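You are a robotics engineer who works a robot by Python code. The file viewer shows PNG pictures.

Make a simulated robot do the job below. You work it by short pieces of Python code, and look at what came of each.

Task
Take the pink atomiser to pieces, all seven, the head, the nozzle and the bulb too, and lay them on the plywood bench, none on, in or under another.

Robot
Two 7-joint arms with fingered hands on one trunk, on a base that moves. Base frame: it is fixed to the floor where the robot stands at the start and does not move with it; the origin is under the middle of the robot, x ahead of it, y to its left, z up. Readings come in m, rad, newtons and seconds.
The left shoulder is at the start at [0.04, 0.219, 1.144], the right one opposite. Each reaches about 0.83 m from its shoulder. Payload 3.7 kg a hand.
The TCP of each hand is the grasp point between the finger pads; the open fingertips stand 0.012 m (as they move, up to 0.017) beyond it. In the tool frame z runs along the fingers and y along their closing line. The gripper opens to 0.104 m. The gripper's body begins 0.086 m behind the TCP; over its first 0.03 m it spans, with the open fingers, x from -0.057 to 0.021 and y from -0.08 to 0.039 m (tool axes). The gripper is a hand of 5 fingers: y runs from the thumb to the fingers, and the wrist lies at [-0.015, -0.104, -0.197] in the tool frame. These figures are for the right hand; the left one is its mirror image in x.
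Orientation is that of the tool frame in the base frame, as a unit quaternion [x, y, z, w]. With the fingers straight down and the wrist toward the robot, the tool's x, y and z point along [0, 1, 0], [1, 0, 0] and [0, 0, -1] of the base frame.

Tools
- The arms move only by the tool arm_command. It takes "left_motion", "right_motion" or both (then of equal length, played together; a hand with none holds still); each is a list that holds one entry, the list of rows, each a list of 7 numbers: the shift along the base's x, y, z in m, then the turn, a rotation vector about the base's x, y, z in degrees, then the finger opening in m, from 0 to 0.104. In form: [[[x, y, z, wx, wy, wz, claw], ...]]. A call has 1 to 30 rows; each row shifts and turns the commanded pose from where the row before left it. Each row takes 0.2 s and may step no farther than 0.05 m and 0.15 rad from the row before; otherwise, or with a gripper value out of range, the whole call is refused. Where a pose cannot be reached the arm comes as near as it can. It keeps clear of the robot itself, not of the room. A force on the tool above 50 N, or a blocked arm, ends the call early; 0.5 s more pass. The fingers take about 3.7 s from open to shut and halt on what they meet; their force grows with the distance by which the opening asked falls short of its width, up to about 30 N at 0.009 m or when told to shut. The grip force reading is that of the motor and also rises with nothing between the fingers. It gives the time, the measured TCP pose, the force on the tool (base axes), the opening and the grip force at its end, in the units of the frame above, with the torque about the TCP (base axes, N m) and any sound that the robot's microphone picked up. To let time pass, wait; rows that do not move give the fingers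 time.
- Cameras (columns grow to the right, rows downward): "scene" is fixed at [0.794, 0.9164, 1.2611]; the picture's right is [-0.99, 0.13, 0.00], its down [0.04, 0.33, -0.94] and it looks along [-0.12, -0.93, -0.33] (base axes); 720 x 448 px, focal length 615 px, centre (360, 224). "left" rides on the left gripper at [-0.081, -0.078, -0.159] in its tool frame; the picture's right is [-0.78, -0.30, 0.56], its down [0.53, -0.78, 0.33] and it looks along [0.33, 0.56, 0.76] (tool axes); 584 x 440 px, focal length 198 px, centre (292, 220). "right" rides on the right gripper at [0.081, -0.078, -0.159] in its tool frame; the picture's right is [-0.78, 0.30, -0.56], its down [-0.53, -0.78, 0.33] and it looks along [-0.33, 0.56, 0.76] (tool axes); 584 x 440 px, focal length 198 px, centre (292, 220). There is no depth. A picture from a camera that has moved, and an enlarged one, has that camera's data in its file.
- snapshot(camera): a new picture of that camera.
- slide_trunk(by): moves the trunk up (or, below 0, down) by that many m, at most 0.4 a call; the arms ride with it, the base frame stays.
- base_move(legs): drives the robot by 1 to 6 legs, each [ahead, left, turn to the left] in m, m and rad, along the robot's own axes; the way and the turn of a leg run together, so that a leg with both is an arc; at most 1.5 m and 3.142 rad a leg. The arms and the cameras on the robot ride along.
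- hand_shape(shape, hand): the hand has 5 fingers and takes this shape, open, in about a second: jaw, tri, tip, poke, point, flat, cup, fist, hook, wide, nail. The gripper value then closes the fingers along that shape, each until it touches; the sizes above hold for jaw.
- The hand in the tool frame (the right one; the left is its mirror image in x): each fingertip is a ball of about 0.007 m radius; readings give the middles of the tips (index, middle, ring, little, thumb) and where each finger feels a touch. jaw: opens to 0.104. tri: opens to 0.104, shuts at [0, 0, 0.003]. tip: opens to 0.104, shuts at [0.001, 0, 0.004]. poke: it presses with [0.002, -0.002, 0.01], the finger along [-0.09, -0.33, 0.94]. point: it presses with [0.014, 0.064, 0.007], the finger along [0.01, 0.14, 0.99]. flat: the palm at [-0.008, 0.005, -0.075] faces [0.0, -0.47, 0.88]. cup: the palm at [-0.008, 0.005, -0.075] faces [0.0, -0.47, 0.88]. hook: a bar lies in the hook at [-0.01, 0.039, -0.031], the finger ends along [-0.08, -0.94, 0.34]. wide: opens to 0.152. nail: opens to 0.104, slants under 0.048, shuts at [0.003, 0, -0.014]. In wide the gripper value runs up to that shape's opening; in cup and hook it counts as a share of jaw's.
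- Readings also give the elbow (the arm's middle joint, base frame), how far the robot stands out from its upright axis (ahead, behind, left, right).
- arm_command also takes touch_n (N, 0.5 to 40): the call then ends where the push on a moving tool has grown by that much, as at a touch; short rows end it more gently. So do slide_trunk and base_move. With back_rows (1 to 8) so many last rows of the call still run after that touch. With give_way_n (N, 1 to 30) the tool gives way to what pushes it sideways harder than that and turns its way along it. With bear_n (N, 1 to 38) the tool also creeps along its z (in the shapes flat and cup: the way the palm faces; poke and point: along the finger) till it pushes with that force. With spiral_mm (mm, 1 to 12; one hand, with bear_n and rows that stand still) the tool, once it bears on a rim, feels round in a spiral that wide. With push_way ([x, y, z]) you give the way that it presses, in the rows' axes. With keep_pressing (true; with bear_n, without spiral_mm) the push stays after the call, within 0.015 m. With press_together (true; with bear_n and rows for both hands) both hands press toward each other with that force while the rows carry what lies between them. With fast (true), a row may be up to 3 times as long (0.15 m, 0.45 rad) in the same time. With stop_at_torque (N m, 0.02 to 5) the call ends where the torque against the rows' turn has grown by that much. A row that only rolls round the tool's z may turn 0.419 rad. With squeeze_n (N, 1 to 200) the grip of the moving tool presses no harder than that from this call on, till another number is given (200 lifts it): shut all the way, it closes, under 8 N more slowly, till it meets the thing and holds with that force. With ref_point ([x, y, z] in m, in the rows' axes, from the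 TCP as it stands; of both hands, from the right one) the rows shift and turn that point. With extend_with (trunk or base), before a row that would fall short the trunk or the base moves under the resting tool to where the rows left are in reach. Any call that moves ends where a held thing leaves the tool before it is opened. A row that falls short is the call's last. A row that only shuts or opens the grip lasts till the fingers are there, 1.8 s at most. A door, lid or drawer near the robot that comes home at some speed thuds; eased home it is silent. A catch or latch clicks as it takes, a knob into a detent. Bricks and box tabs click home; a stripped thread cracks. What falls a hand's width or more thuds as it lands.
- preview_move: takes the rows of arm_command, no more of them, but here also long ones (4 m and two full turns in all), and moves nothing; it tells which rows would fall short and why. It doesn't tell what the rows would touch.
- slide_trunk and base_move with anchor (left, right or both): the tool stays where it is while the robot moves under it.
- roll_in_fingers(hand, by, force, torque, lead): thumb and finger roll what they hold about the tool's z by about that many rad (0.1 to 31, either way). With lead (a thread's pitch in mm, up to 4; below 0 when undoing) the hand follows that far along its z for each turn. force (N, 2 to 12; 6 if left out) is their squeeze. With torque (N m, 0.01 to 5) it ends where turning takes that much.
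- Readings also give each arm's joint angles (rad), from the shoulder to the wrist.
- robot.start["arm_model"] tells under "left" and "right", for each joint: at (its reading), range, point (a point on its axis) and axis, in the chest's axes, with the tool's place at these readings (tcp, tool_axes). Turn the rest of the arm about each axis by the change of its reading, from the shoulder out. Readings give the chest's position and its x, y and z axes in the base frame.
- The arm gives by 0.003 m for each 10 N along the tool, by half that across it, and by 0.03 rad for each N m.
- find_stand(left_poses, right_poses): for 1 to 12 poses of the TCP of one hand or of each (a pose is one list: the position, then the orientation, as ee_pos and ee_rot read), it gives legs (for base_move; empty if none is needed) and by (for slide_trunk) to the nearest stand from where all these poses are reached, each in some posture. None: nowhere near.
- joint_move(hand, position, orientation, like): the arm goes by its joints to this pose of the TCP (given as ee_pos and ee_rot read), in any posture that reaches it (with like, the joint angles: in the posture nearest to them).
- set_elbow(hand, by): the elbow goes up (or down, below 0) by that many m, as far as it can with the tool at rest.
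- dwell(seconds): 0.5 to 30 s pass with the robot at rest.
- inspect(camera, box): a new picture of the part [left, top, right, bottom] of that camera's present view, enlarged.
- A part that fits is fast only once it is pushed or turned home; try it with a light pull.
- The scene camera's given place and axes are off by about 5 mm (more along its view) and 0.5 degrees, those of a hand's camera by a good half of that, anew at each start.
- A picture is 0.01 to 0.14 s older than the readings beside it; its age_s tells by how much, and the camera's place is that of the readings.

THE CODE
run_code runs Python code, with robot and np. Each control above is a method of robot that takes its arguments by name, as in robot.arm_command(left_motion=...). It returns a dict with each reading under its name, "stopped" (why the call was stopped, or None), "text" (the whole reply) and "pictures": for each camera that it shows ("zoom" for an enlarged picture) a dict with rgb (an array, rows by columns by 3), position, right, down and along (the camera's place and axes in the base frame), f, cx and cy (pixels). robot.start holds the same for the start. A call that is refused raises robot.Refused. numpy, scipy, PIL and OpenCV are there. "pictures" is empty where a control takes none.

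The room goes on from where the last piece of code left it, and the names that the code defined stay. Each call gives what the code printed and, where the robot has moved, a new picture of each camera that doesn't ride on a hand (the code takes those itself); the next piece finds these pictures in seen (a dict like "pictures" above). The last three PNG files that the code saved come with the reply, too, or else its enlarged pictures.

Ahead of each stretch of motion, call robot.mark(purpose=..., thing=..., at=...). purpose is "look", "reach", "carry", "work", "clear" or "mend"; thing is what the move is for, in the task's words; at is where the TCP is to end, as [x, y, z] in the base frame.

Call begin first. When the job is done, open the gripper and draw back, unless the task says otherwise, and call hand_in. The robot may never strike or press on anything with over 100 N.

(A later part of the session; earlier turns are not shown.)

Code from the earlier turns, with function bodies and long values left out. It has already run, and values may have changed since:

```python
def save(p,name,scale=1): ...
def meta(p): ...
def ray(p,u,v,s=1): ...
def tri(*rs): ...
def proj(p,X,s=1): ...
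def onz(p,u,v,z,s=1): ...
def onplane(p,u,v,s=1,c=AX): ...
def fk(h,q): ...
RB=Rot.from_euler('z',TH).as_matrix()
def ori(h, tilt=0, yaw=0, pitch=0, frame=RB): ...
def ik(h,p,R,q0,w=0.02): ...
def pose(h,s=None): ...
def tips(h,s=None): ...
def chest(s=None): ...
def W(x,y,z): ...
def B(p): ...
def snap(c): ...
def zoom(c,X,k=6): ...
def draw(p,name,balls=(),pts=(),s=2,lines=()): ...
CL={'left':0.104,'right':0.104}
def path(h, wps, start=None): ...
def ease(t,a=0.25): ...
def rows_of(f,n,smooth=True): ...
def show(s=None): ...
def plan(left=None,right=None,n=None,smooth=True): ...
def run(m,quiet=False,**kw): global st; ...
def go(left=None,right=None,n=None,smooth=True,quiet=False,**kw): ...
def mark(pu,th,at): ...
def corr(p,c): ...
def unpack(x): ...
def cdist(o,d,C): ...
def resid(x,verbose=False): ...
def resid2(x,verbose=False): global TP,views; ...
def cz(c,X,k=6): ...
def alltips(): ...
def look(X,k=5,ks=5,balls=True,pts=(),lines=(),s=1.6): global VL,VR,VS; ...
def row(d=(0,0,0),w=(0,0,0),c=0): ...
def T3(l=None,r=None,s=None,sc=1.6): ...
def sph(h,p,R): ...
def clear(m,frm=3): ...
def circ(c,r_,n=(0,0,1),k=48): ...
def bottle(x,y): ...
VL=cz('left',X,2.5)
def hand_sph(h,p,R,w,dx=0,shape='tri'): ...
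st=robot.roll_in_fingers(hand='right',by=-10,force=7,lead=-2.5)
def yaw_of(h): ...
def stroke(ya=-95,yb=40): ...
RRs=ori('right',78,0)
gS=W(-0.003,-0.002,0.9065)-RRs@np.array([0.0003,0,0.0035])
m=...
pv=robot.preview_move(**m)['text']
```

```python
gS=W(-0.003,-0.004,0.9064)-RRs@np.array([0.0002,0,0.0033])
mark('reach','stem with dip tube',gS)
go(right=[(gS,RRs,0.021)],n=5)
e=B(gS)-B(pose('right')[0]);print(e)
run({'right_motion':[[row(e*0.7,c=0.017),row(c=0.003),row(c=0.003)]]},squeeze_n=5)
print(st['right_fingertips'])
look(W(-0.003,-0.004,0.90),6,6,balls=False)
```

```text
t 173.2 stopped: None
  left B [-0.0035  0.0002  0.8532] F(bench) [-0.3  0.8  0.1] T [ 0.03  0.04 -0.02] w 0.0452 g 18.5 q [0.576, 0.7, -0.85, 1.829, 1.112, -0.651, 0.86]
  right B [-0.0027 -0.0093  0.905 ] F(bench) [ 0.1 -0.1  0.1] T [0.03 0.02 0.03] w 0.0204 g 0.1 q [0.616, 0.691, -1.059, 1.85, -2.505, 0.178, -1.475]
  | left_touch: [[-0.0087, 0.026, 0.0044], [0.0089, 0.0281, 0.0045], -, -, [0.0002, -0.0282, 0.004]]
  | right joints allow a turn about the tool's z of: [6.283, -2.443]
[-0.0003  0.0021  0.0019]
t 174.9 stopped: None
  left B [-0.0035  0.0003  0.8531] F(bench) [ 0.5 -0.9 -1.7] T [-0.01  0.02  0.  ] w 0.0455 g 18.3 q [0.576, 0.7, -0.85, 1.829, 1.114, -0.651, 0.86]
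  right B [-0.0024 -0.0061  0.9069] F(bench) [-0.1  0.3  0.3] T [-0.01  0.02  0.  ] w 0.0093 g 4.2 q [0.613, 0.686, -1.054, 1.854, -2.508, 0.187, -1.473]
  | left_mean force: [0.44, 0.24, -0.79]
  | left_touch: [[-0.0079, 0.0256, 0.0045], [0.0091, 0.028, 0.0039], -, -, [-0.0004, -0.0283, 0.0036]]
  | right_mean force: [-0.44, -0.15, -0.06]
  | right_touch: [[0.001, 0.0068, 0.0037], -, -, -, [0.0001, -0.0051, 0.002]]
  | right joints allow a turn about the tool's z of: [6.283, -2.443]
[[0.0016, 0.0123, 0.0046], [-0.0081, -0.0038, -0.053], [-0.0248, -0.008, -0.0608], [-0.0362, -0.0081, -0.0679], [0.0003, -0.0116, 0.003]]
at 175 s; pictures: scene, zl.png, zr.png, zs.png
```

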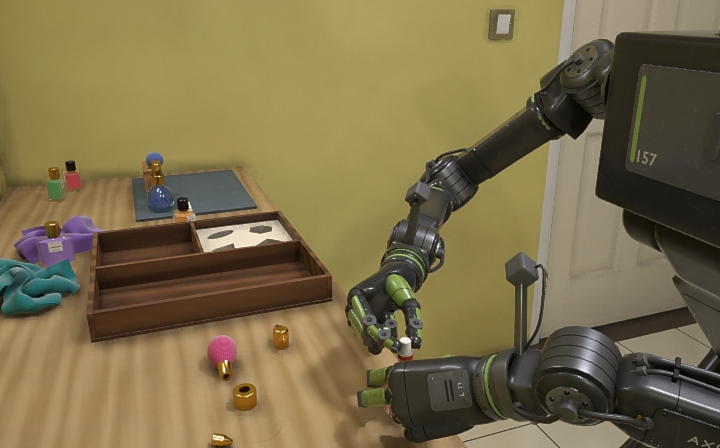

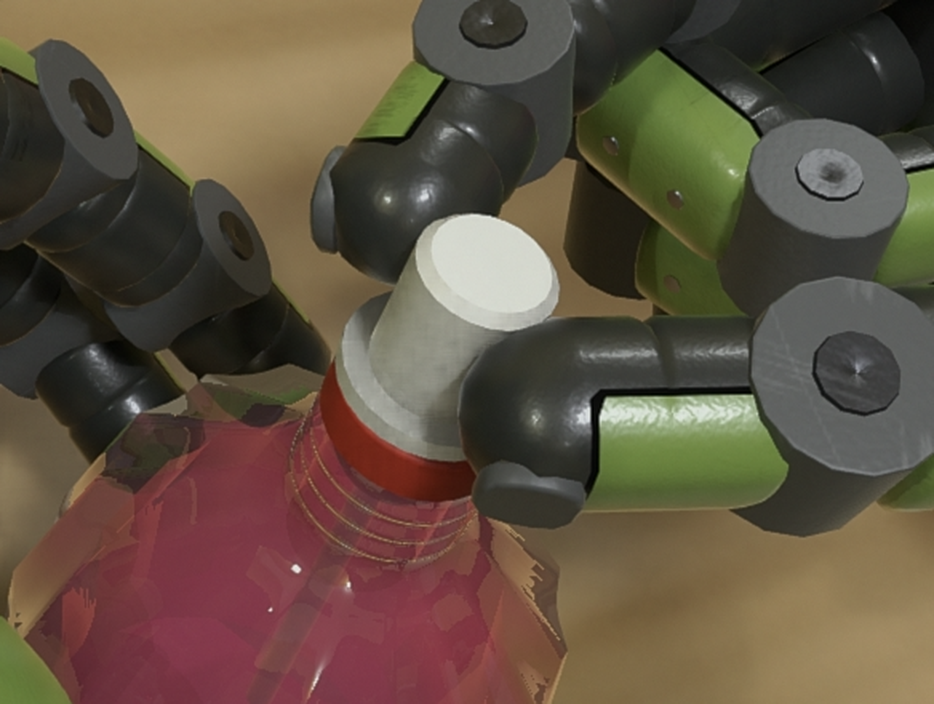

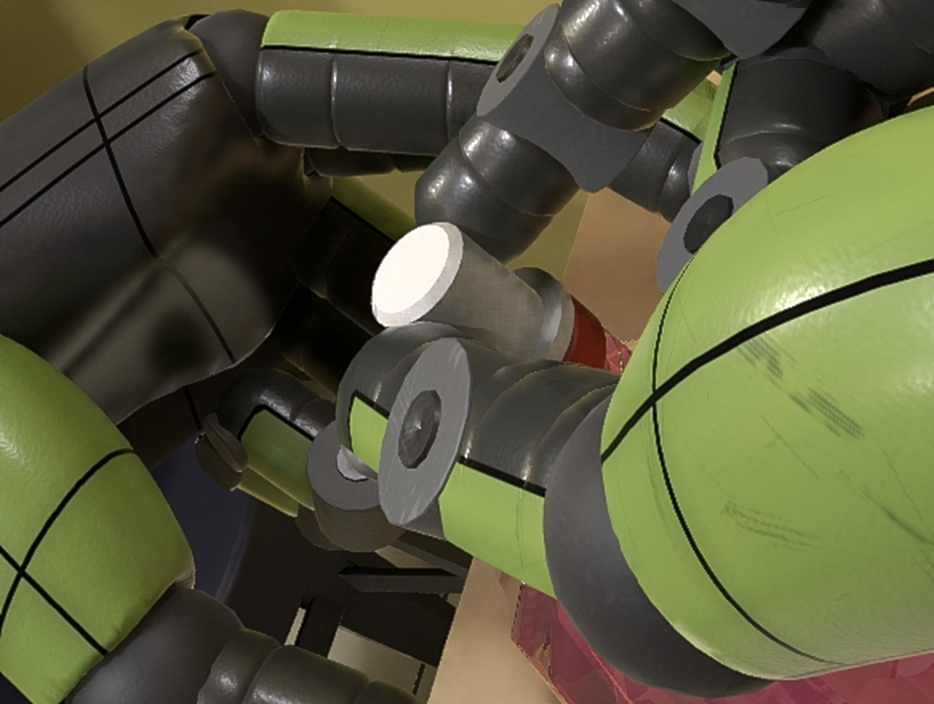

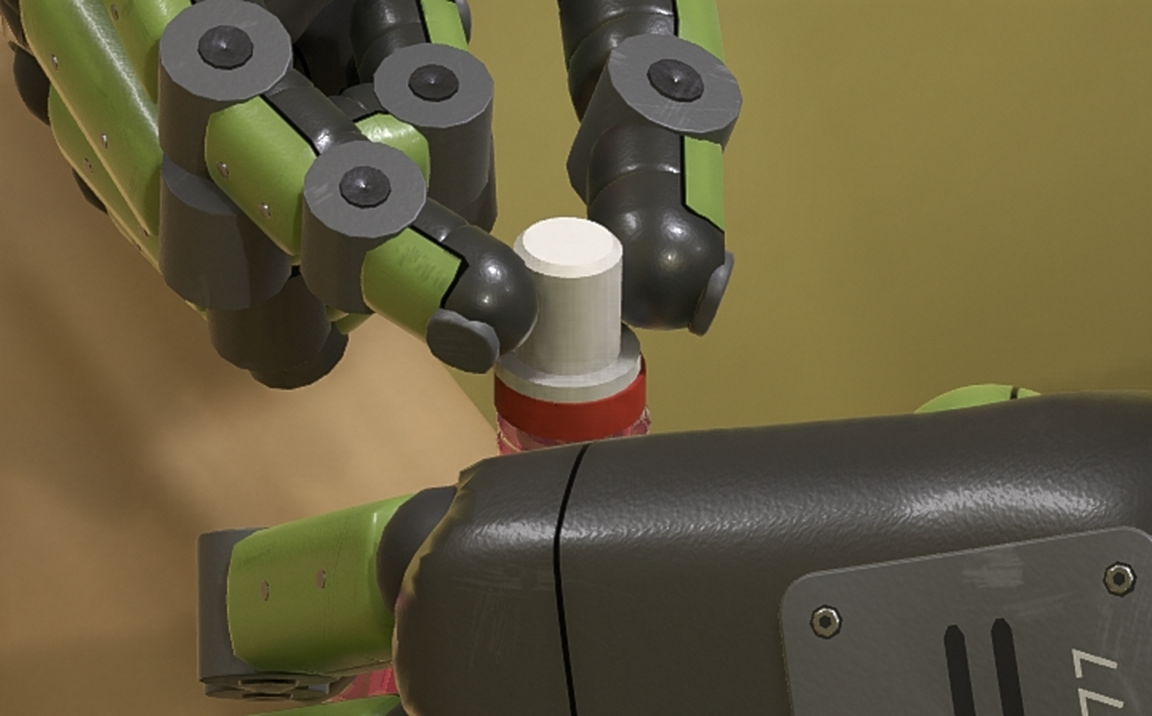

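```python
PS0=pose('right')[0].copy()
mark('work','stem with dip tube',PS0+[0,0,0.07])
run({'right_motion':[[row((-0.0003,0,0.002),c=0.003)]*2+[row((0,0,0.0033),c=0.003)]*3]},touch_n=3)
look(W(-0.003,-0.004,0.90),5,6,balls=False)
```

```text
t 176.4 stopped: None
  left B [-0.0036  0.0003  0.8531] F(bench) [-0.1 -0.9 -2.1] T [-0.01  0.    0.  ] w 0.0455 g 18.7 q [0.576, 0.7, -0.85, 1.829, 1.114, -0.651, 0.86]
  right B [-0.0031 -0.0083  0.9208] F(bench) [ 0.5 -0.1 -0.4] T [-0.03 -0.02 -0.01] w 0.0093 g 5.3 q [0.623, 0.695, -1.037, 1.888, -2.499, 0.225, -1.463]
  | left_touch: [[-0.0074, 0.0258, 0.0042], [0.0088, 0.028, 0.0045], -, -, [0.0, -0.0276, 0.0037]]
  | right_touch: [[0.0005, 0.0065, 0.0038], -, -, -, [0.0006, -0.0057, 0.0027]]
  | right joints allow a turn about the tool's z of: [6.283, -2.443]
at 176 s; pictures: scene, zl.png, zr.png, zs.png
```

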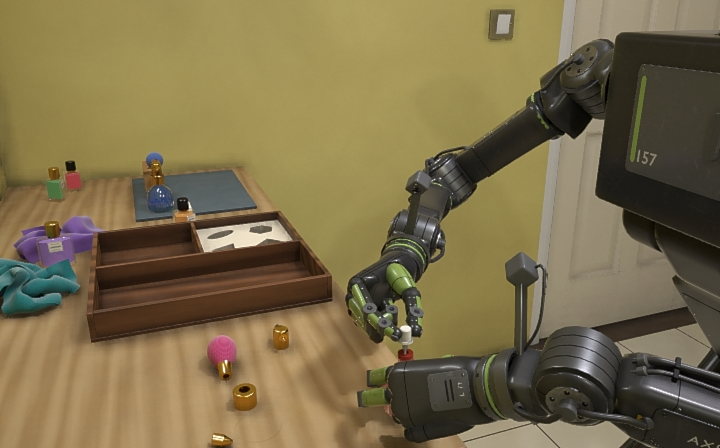

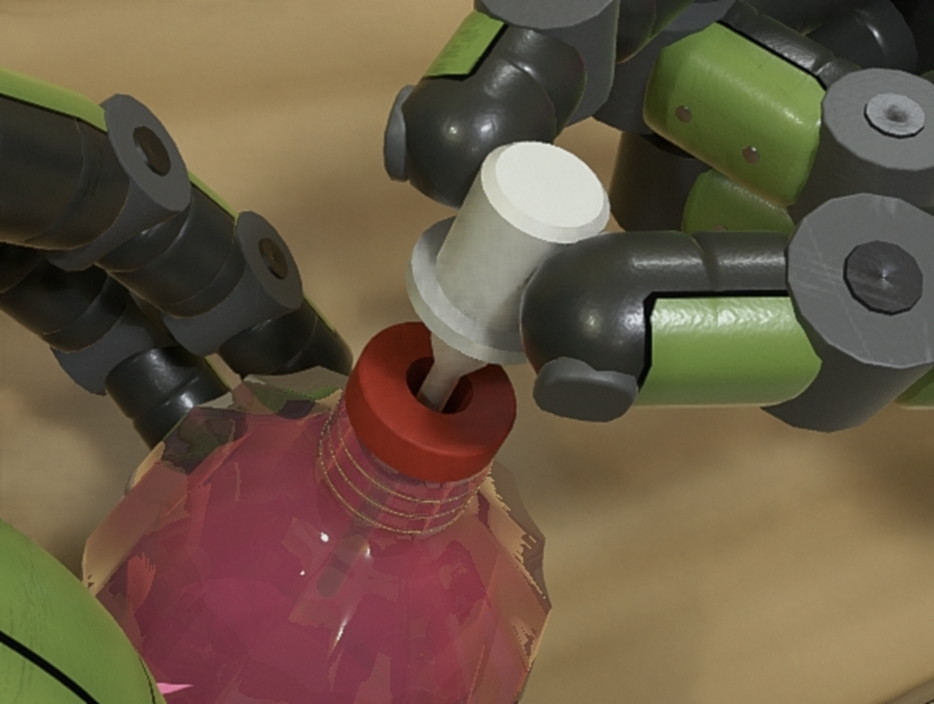

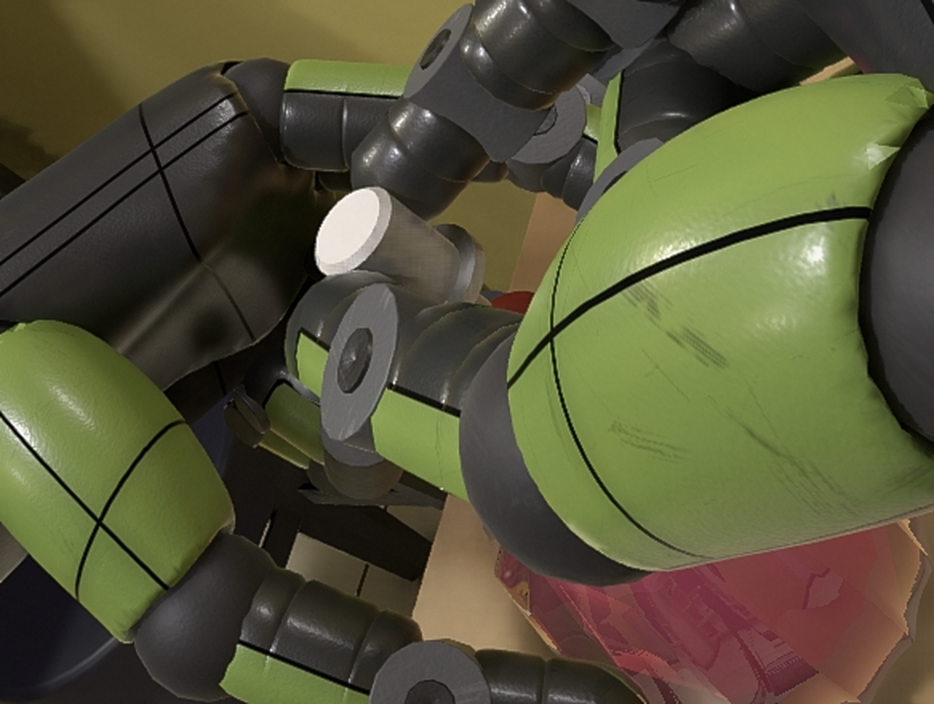

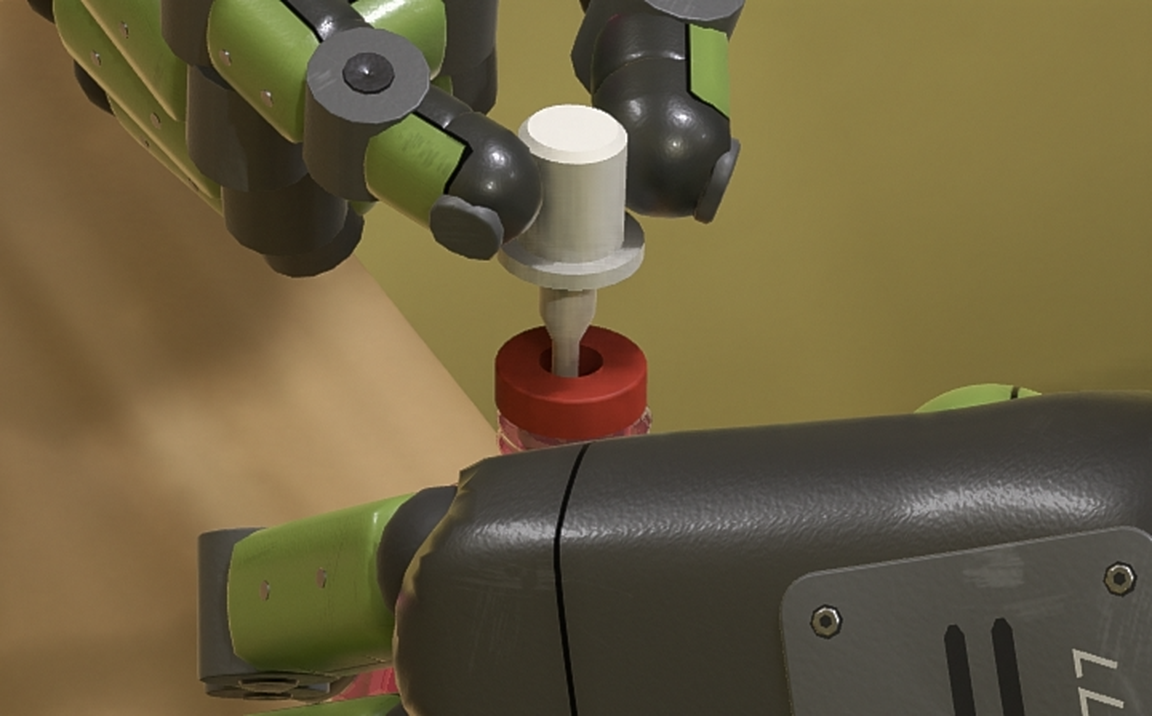

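```python
te=B(onz(VL,328,590,0.8500,1.6));gc=B(onz(VL,440,383,0.8945,1.6));print(te,gc,T3((440,383),None,(571,360)))
d_=np.clip((gc-te)[:2],-0.002,0.002);print(d_)
go(right=[(pose('right')[0]+RB@np.array([-0.0012,d_[1],0.054]),None,None)],n=8)
look(W(-0.003,-0.004,0.925),3,4,balls=False)
```

```text
[-0.0031 -0.0053  0.85  ] [-0.0031 -0.0038  0.8945] (array([-0.0036, -0.0034,  0.896 ]), [0.0006, 0.0006])
[-0.0001  0.0016]
t 178.2 stopped: None
  left B [-0.0036  0.0002  0.8533] F(bench) [ 0.4 -0.2 -0.4] T [-0.01 -0.02 -0.02] w 0.0455 g 18.7 q [0.576, 0.7, -0.85, 1.829, 1.114, -0.651, 0.86]
  right B [-0.0053 -0.0057  0.9758] F(bench) [-0.  -0.6  0.1] T [0.   0.02 0.02] w 0.0093 g 4.7 q [0.688, 0.705, -0.976, 1.995, -2.463, 0.368, -1.415]
  | left_touch: [[-0.0079, 0.0259, 0.0038], [0.009, 0.028, 0.0037], -, -, [0.0016, -0.0281, 0.0041]]
  | right_touch: [[0.0015, 0.0063, 0.0042], -, -, -, [-0.0004, -0.0052, 0.0029]]
  | right joints allow a turn about the tool's z of: [6.283, -2.618]
at 178 s; pictures: scene, zl.png, zr.png, zs.png
```

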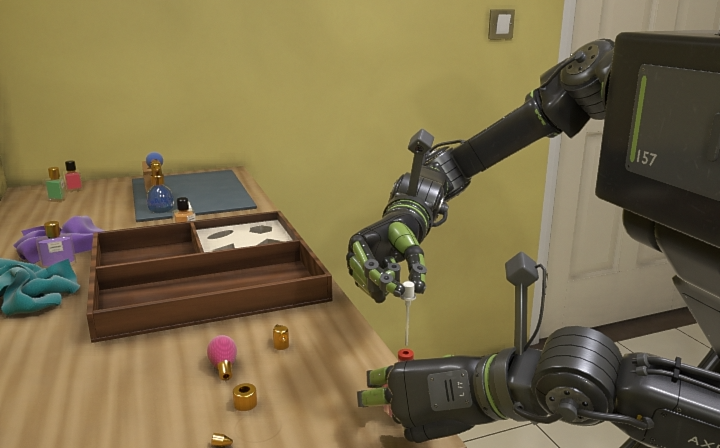

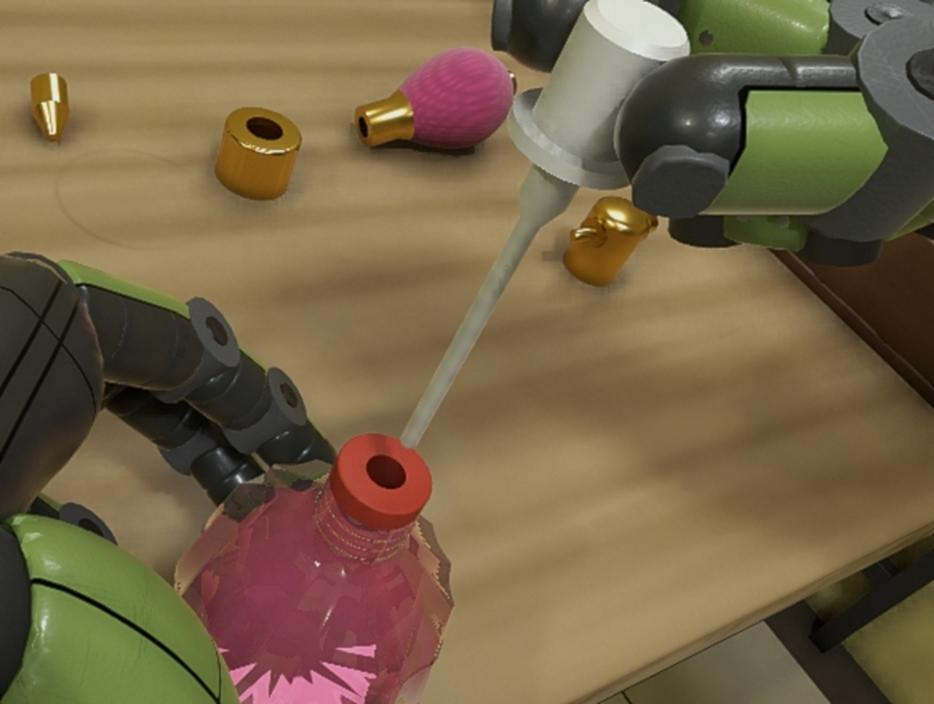

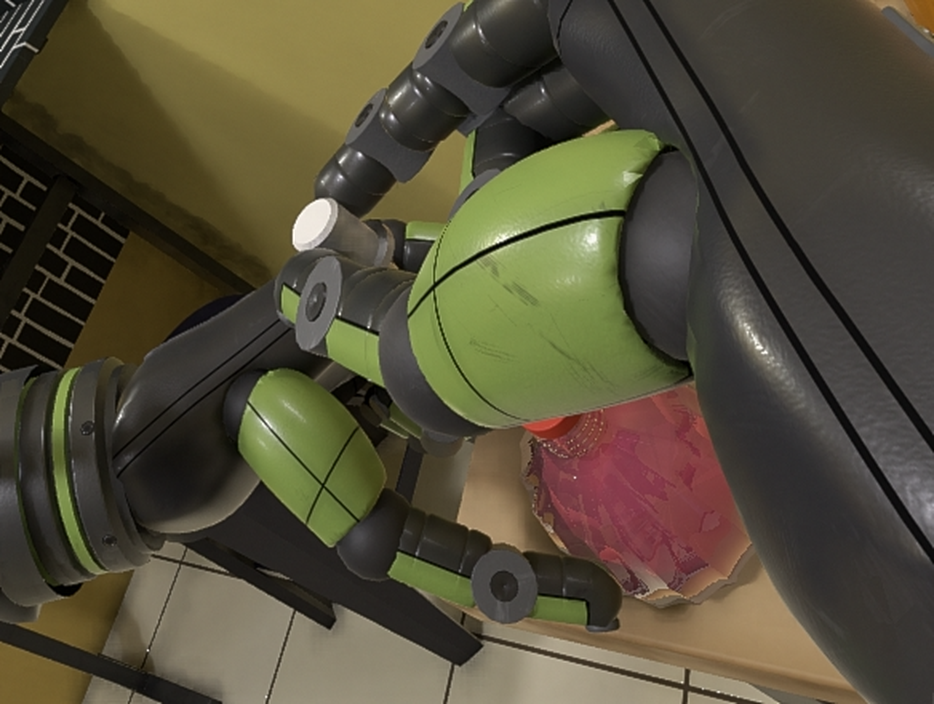

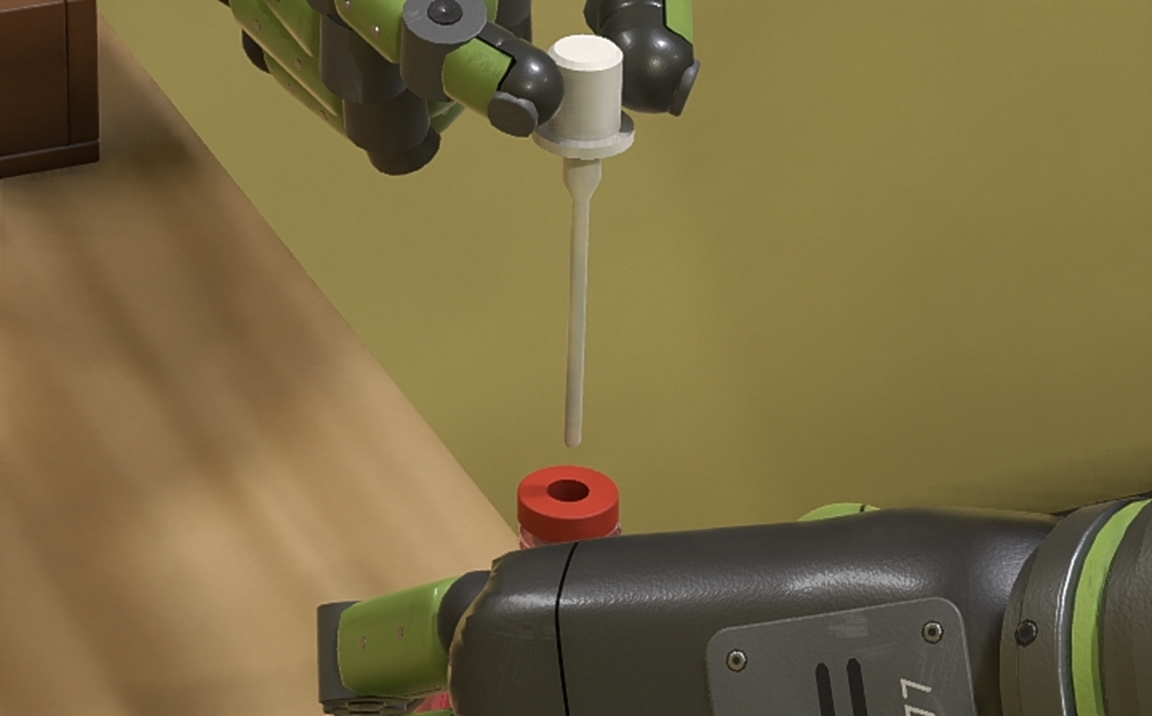

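```python
Rp=ori('right',-3,0);p_=W(0.10,-0.06,0.845)
m=plan(right=[(W(0.02,-0.04,0.972),ori('right',66,0),None),(W(0.092,-0.06,0.882),ori('right',10,0),None),(p_,Rp,None)],n=16)
pv=robot.preview_move(**m)['text'];print(pv,min(clear(m,0)))
if pv.startswith('every row'):
    mark('carry','stem with dip tube',p_-[0,0,0.010])
    run(m)
    if st['stopped'] is None:
        run({'right_motion':[[row((0,0,-0.002),c=CL['right']) for _ in range(8)]]},touch_n=1.5)
look(pose('right')[0]+RB@np.array([0,-0.025,-0.005]),4,6,balls=False)
```

```text
every row is in reach
right fingertips at the last pose, as now bent (base frame): [[0.789, 0.308, 0.84], [0.777, 0.299, 0.901], [0.777, 0.282, 0.909], [0.779, 0.27, 0.916], [0.767, 0.302, 0.841]] (0.048, 3, 13)
t 181.8 stopped: None
  left B [-0.0035  0.0007  0.8536] F(bench) [-0.1 -0.4 -1.2] T [-0.05 -0.03 -0.01] w 0.0454 g 18.2 q [0.574, 0.702, -0.85, 1.833, 1.11, -0.651, 0.862]
  right B [ 0.1008 -0.0597  0.8444] F(bench) [-0.7  0.2 -0.5] T [-0.01  0.03  0.  ] w 0.0091 g 5.2 q [1.325, 0.298, -1.555, 1.452, -2.435, 1.293, -1.888]
  | left_touch: [[-0.0076, 0.0264, 0.0031], [0.009, 0.0281, 0.0035], -, -, [0.0006, -0.028, 0.0035]]
  | right_touch: [[0.0014, 0.0074, 0.0037], -, -, -, [0.0015, -0.004, 0.0035]]
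  | right joints allow a turn about the tool's z of: [1.396, -0.698]
t 183.8 stopped: stopped in row 8 (right hand): the force on the tool changed by as much as was asked; the commanded pose now lies on the row's line, as far along as the tool got
  left B [-0.0036  0.0008  0.8537] F(bench) [-0.8 -0.3 -0.3] T [-0.04 -0.02  0.  ] w 0.0454 g 18.0 q [0.574, 0.702, -0.85, 1.833, 1.112, -0.651, 0.862]
  right B [ 0.101  -0.0582  0.8316] F(bench) [-0.1  0.3  1.2] T [-0.    0.04 -0.01] w 0.0079 g 5.3 q [1.309, 0.293, -1.566, 1.435, -2.45, 1.272, -1.883]
  | left_touch: [[-0.0077, 0.0261, 0.0043], [0.0089, 0.0283, 0.004], -, -, [0.0018, -0.0283, 0.0036]]
  | right_touch: [[0.0011, 0.0064, 0.004], -, -, -, [-0.0006, -0.0048, 0.0033]]
  | right joints allow a turn about the tool's z of: [1.396, -0.698]
  | stopped in row 8 (right hand): the force on the tool changed by as much as was asked; the commanded pose now lies on the row's line, as far along as the tool got
at 184 s; pictures: scene, zl.png, zr.png, zs.png
```

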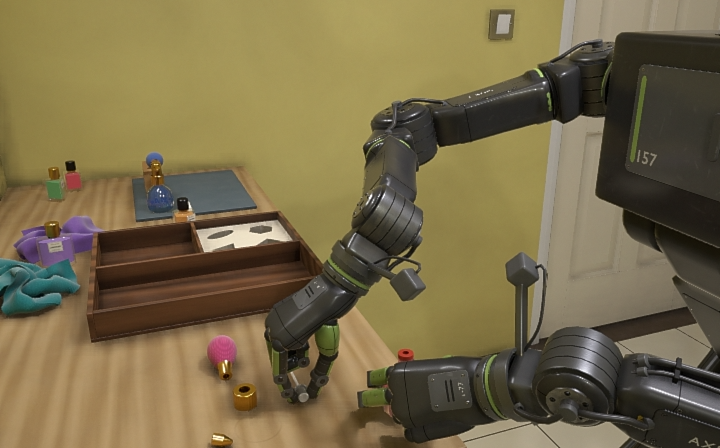

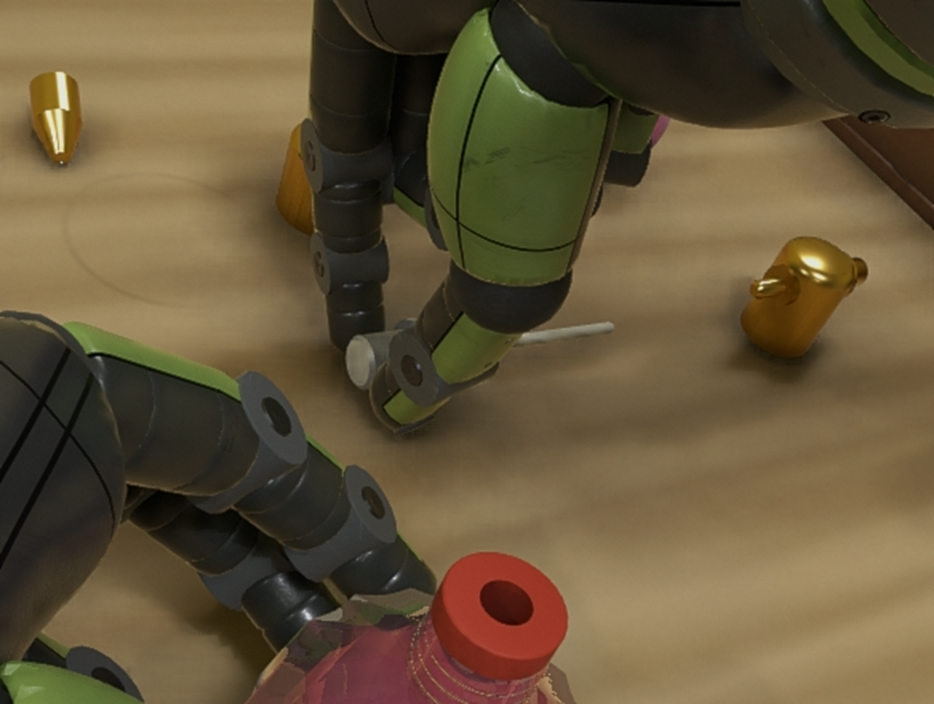

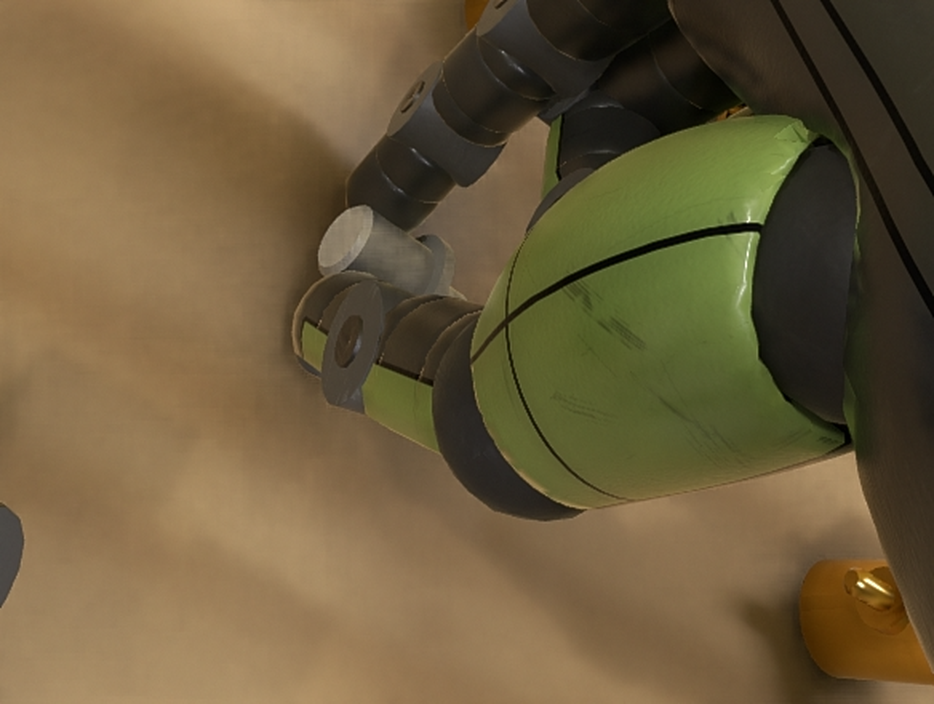

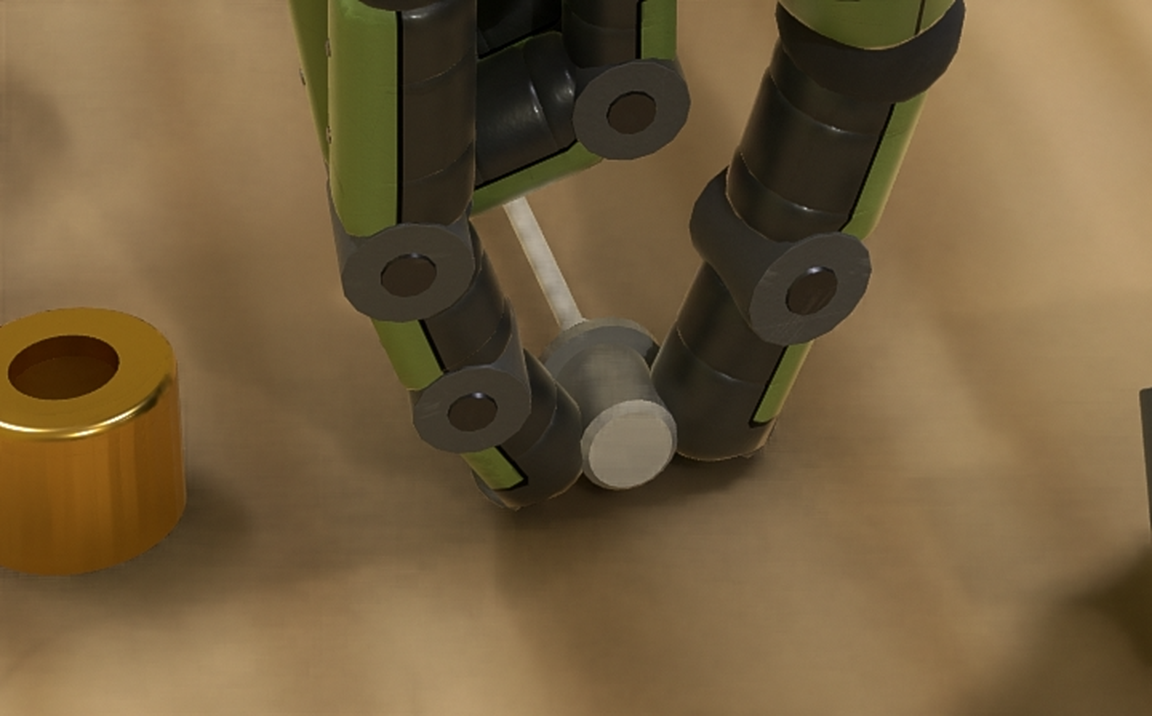

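```python
p0=pose('right')[0]
mark('clear','stem with dip tube',p0+[0,0,0.04])
run({'right_motion':[[row((0,0,0.0005),c=0.012),row((0,0,0.001),c=0.018),row(c=0.028)]]})
v=cz('left',W(0.1,-0.08,0.83),4);draw(v,'a.png',s=1.6)
RRg=ori('right',18,8)
gG=W(-0.0033,-0.0037,0.8945)-RRg@np.array([0.0003,0.0005,0.0034])
m=plan(right=[(p0+[0,0,0.04],ori('right',3,2),0.028),(W(0.045,-0.035,0.922),RRg,0.028),(gG+[0,0,0.02],RRg,0.027)],n=11)
pv=robot.preview_move(**m)['text'];print(pv,min(clear(m,0)))
if pv.startswith('every row'):
    mark('reach','red gasket',gG)
    run(m)
    look(W(-0.003,-0.003,0.902),5,6,balls=True,lines=[circ(W(-0.0033,-0.0037,0.896),0.0086)])
```

```text
t 185.7 stopped: None
  left B [-0.0036  0.0009  0.8536] F(bench) [-0.7 -0.  -2. ] T [-0.03  0.01  0.01] w 0.0454 g 18.8 q [0.574, 0.702, -0.85, 1.833, 1.112, -0.651, 0.862]
  right B [ 0.1023 -0.0587  0.835 ] F(bench) [-0.   0.7  0.7] T [-0.   -0.02  0.01] w 0.0273 g 0.1 q [1.311, 0.295, -1.566, 1.44, -2.449, 1.276, -1.881]
  | left_touch: [[-0.0087, 0.0256, 0.0044], [0.0086, 0.028, 0.0046], -, -, [0.0012, -0.0279, 0.0044]]
  | right joints allow a turn about the tool's z of: [1.396, -0.698]
every row is in reach
right fingertips at the last pose, as now bent (base frame): [[0.681, 0.341, 0.913], [0.668, 0.309, 0.961], [0.671, 0.292, 0.963], [0.674, 0.279, 0.965], [0.641, 0.326, 0.915]] (0.021, 3, 0)
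t 188.3 stopped: None
  left B [-0.0035  0.0007  0.8537] F(bench) [-0.7  0.6  0.1] T [-0.02  0.01 -0.03] w 0.0454 g 18.6 q [0.574, 0.7, -0.85, 1.831, 1.112, -0.651, 0.86]
  right B [-0.0056 -0.0056  0.9185] F(bench) [ 0.  -0.3  0.6] T [0.01 0.02 0.04] w 0.0273 g 0.0 q [1.299, 0.49, -1.405, 1.948, -2.342, 1.246, -1.696]
  | left_touch: [[-0.0072, 0.0263, 0.0038], [0.0084, 0.0278, 0.0039], -, -, [0.0011, -0.0279, 0.0049]]
  | right joints allow a turn about the tool's z of: [5.236, -0.873]
at 188 s; pictures: scene, zl.png, zr.png, zs.png
```

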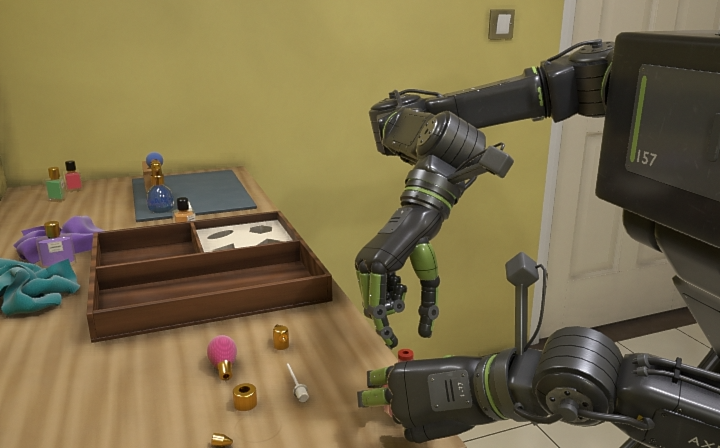

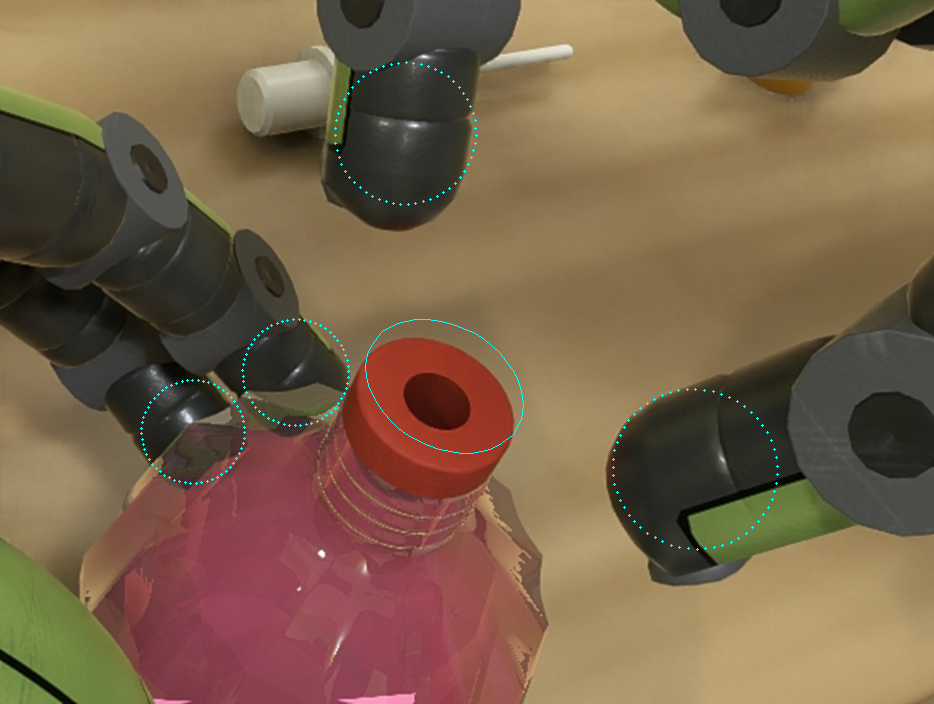

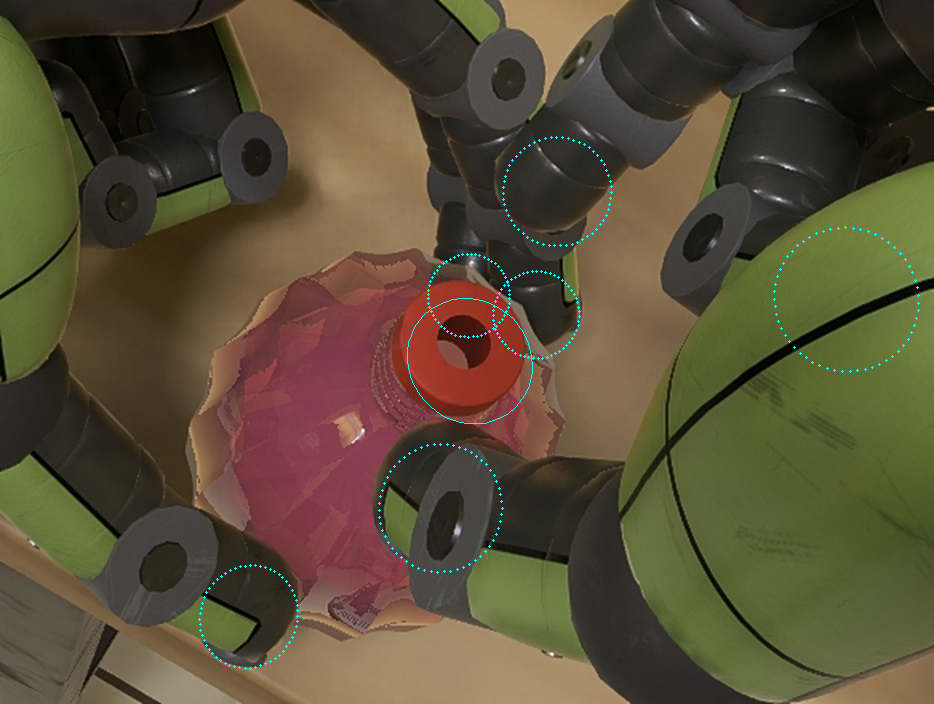

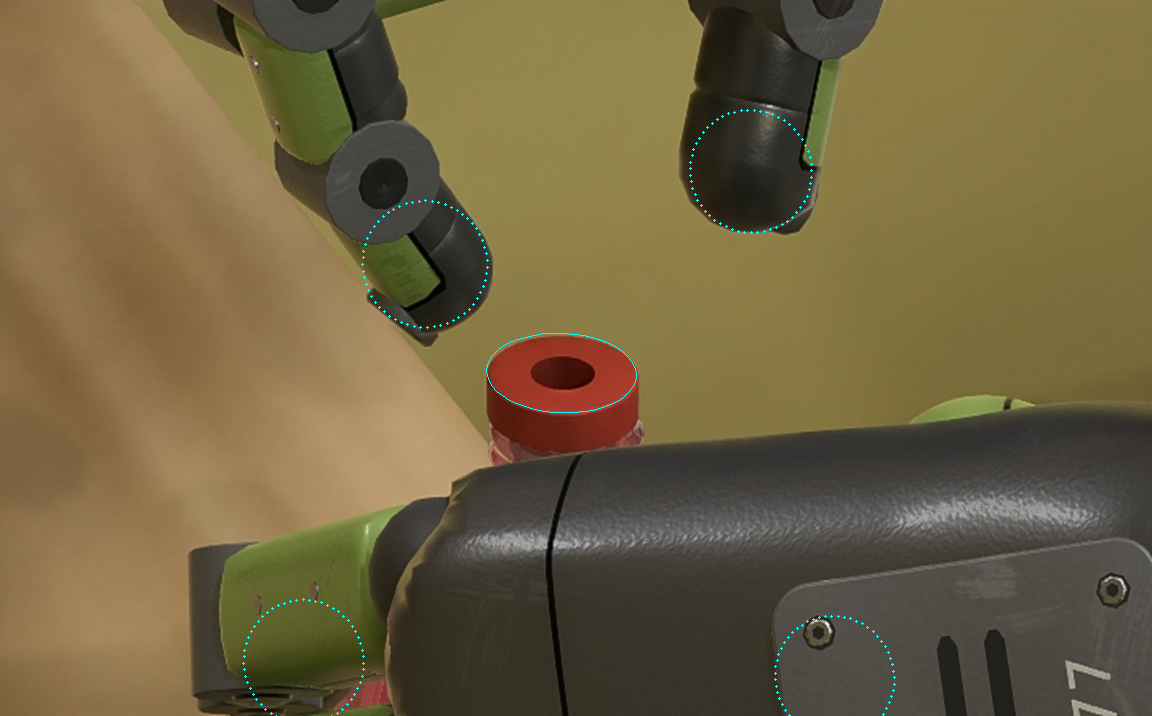

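```python
print(T3((437,401),(463,342),(563,373)),T3((437,401),None,(563,373)),T3(None,(463,342),(563,373)))
print('index',T3((400,160),None,(431,266)),B(tips('right')[0]),'thumb',T3((697,484),None,(749,165)),B(tips('right')[4]))
gG=W(-0.003,-0.0032,0.8944)-RRg@np.array([0.0003,0.0005,0.0034])
mark('reach','red gasket',gG)
go(right=[(gG,RRg,0.023)],n=4)
print(B(gG));print(B(tips('right')[0]),B(tips('right')[4]))
look(W(-0.003,-0.003,0.897),6,6,balls=True,lines=[circ(W(-0.003,-0.0032,0.896),0.0086)])
```

```text
(array([-0.0032, -0.0019,  0.8964]), [0.0017, 0.0013, 0.0006]) (array([-0.0039, -0.0032,  0.8952]), [0.0009, 0.0009]) (array([-0.0024, -0.0015,  0.8975]), [0.0001, 0.0001])
index (array([ 0.0135, -0.0018,  0.9137]), [0.0009, 0.0009]) [ 0.0148 -0.0019  0.9151] thumb (array([-0.0293, -0.0079,  0.9146]), [0.0008, 0.0008]) [-0.0286 -0.0071  0.9151]
t 189.4 stopped: None
  left B [-0.0035  0.0007  0.8537] F(bench) [ 0.5  0.3 -0.9] T [-0.03  0.02  0.02] w 0.0454 g 18.4 q [0.574, 0.702, -0.85, 1.831, 1.112, -0.651, 0.862]
  right B [-0.0043 -0.0044  0.8957] F(bench) [-0.  -0.5 -0.2] T [ 0.01 -0.   -0.03] w 0.0236 g 0.1 q [1.26, 0.487, -1.431, 1.925, -2.389, 1.208, -1.693]
  | left_touch: [[-0.0079, 0.0259, 0.0039], [0.0096, 0.0278, 0.0035], -, -, [0.0009, -0.0277, 0.0046]]
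  | right joints allow a turn about the tool's z of: [5.236, -0.873]
[-0.0033 -0.0046  0.8975]
[ 0.0145 -0.0011  0.8913] [-0.0233 -0.0063  0.8933]
at 189 s; pictures: scene, zl.png, zr.png, zs.png
```

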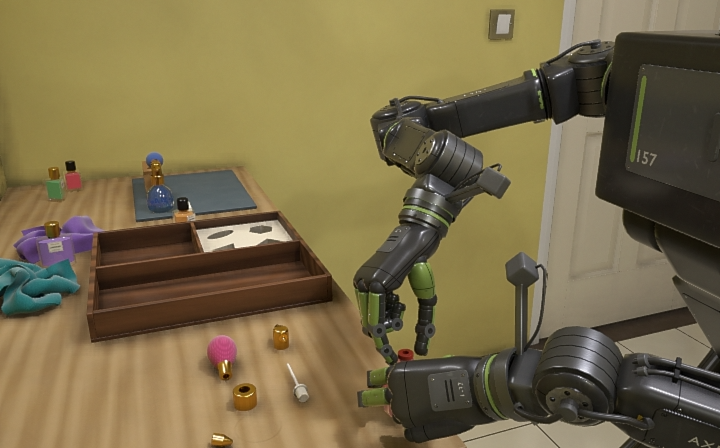

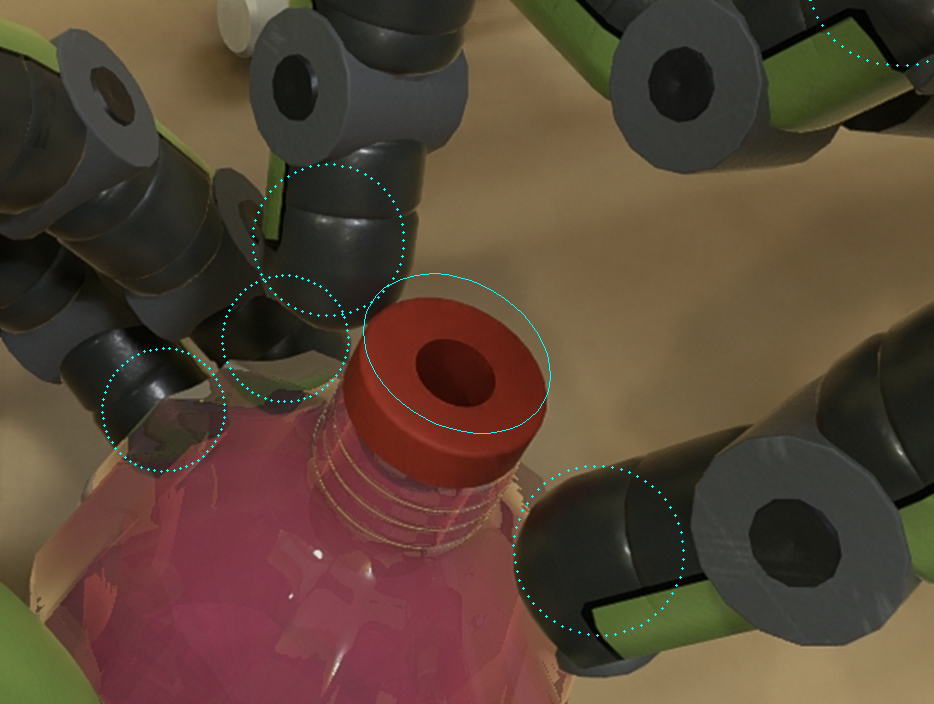

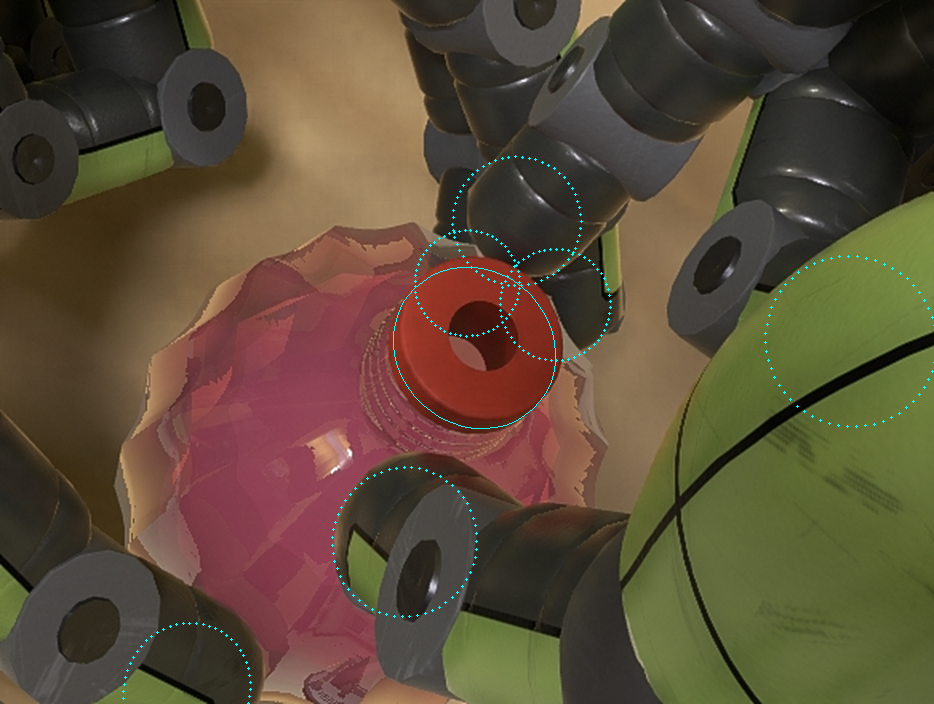

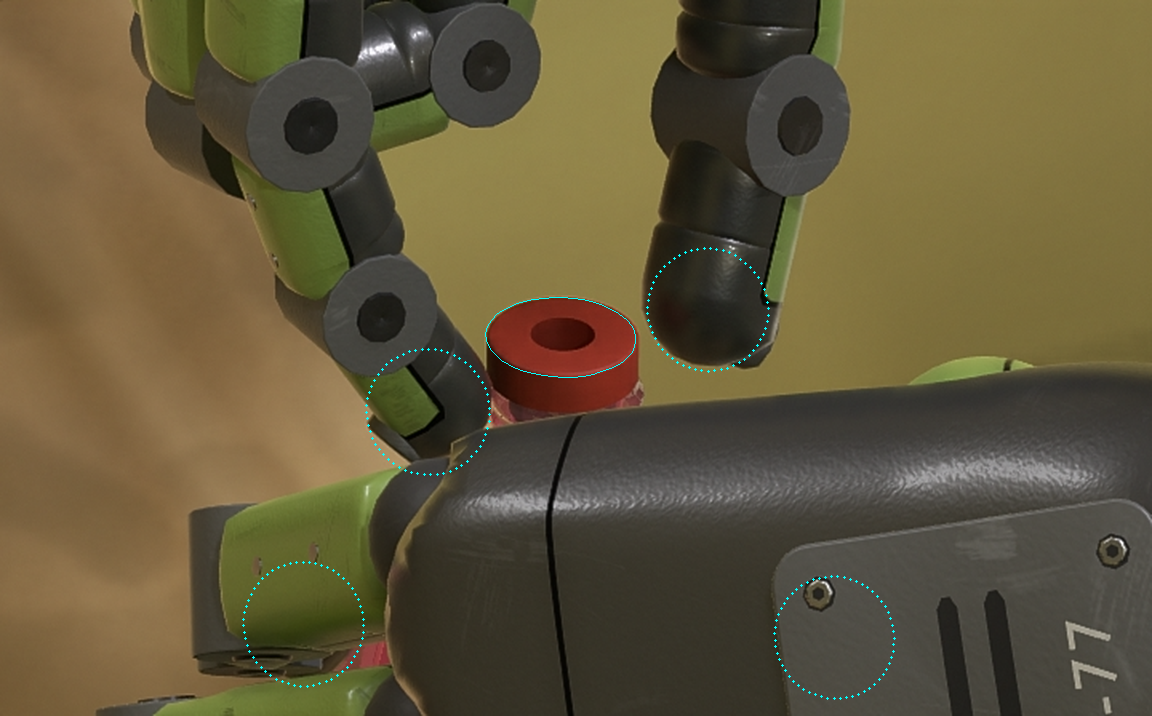

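```python
mark('reach','red gasket',gG)
run({'right_motion':[[row((0.0008,0.0003,0.0018),c=0.023),row(c=0.010),row(c=0.010)]]},squeeze_n=4)
print(B(tips('right')[0]),B(tips('right')[4]))
look(W(-0.003,-0.003,0.897),6,6,balls=False)
```

```text
t 190.9 stopped: None
  left B [-0.0037  0.0006  0.8537] F(bench) [-0.4 -0.1 -1.2] T [ 0.02 -0.   -0.01] w 0.0454 g 18.5 q [0.574, 0.702, -0.85, 1.833, 1.112, -0.651, 0.862]
  right B [-0.0031 -0.0041  0.8972] F(bench) [0.1 0.2 0. ] T [0.04 0.04 0.  ] w 0.0133 g 3.8 q [1.264, 0.485, -1.428, 1.922, -2.384, 1.21, -1.696]
  | left_mean force: [-0.32, -0.04, -0.49]
  | left_touch: [[-0.008, 0.0258, 0.0042], [0.0085, 0.0283, 0.0044], -, -, [0.0014, -0.0285, 0.0038]]
  | right_mean force: [0.53, 0.51, 0.15]
  | right_touch: [[0.0011, 0.0079, 0.0043], -, -, -, [-0.0003, -0.0086, 0.0025]]
  | right joints allow a turn about the tool's z of: [5.236, -0.873]
[ 0.0087 -0.0002  0.8947] [-0.0182 -0.0051  0.8941]
at 191 s; pictures: scene, zl.png, zr.png, zs.png
```

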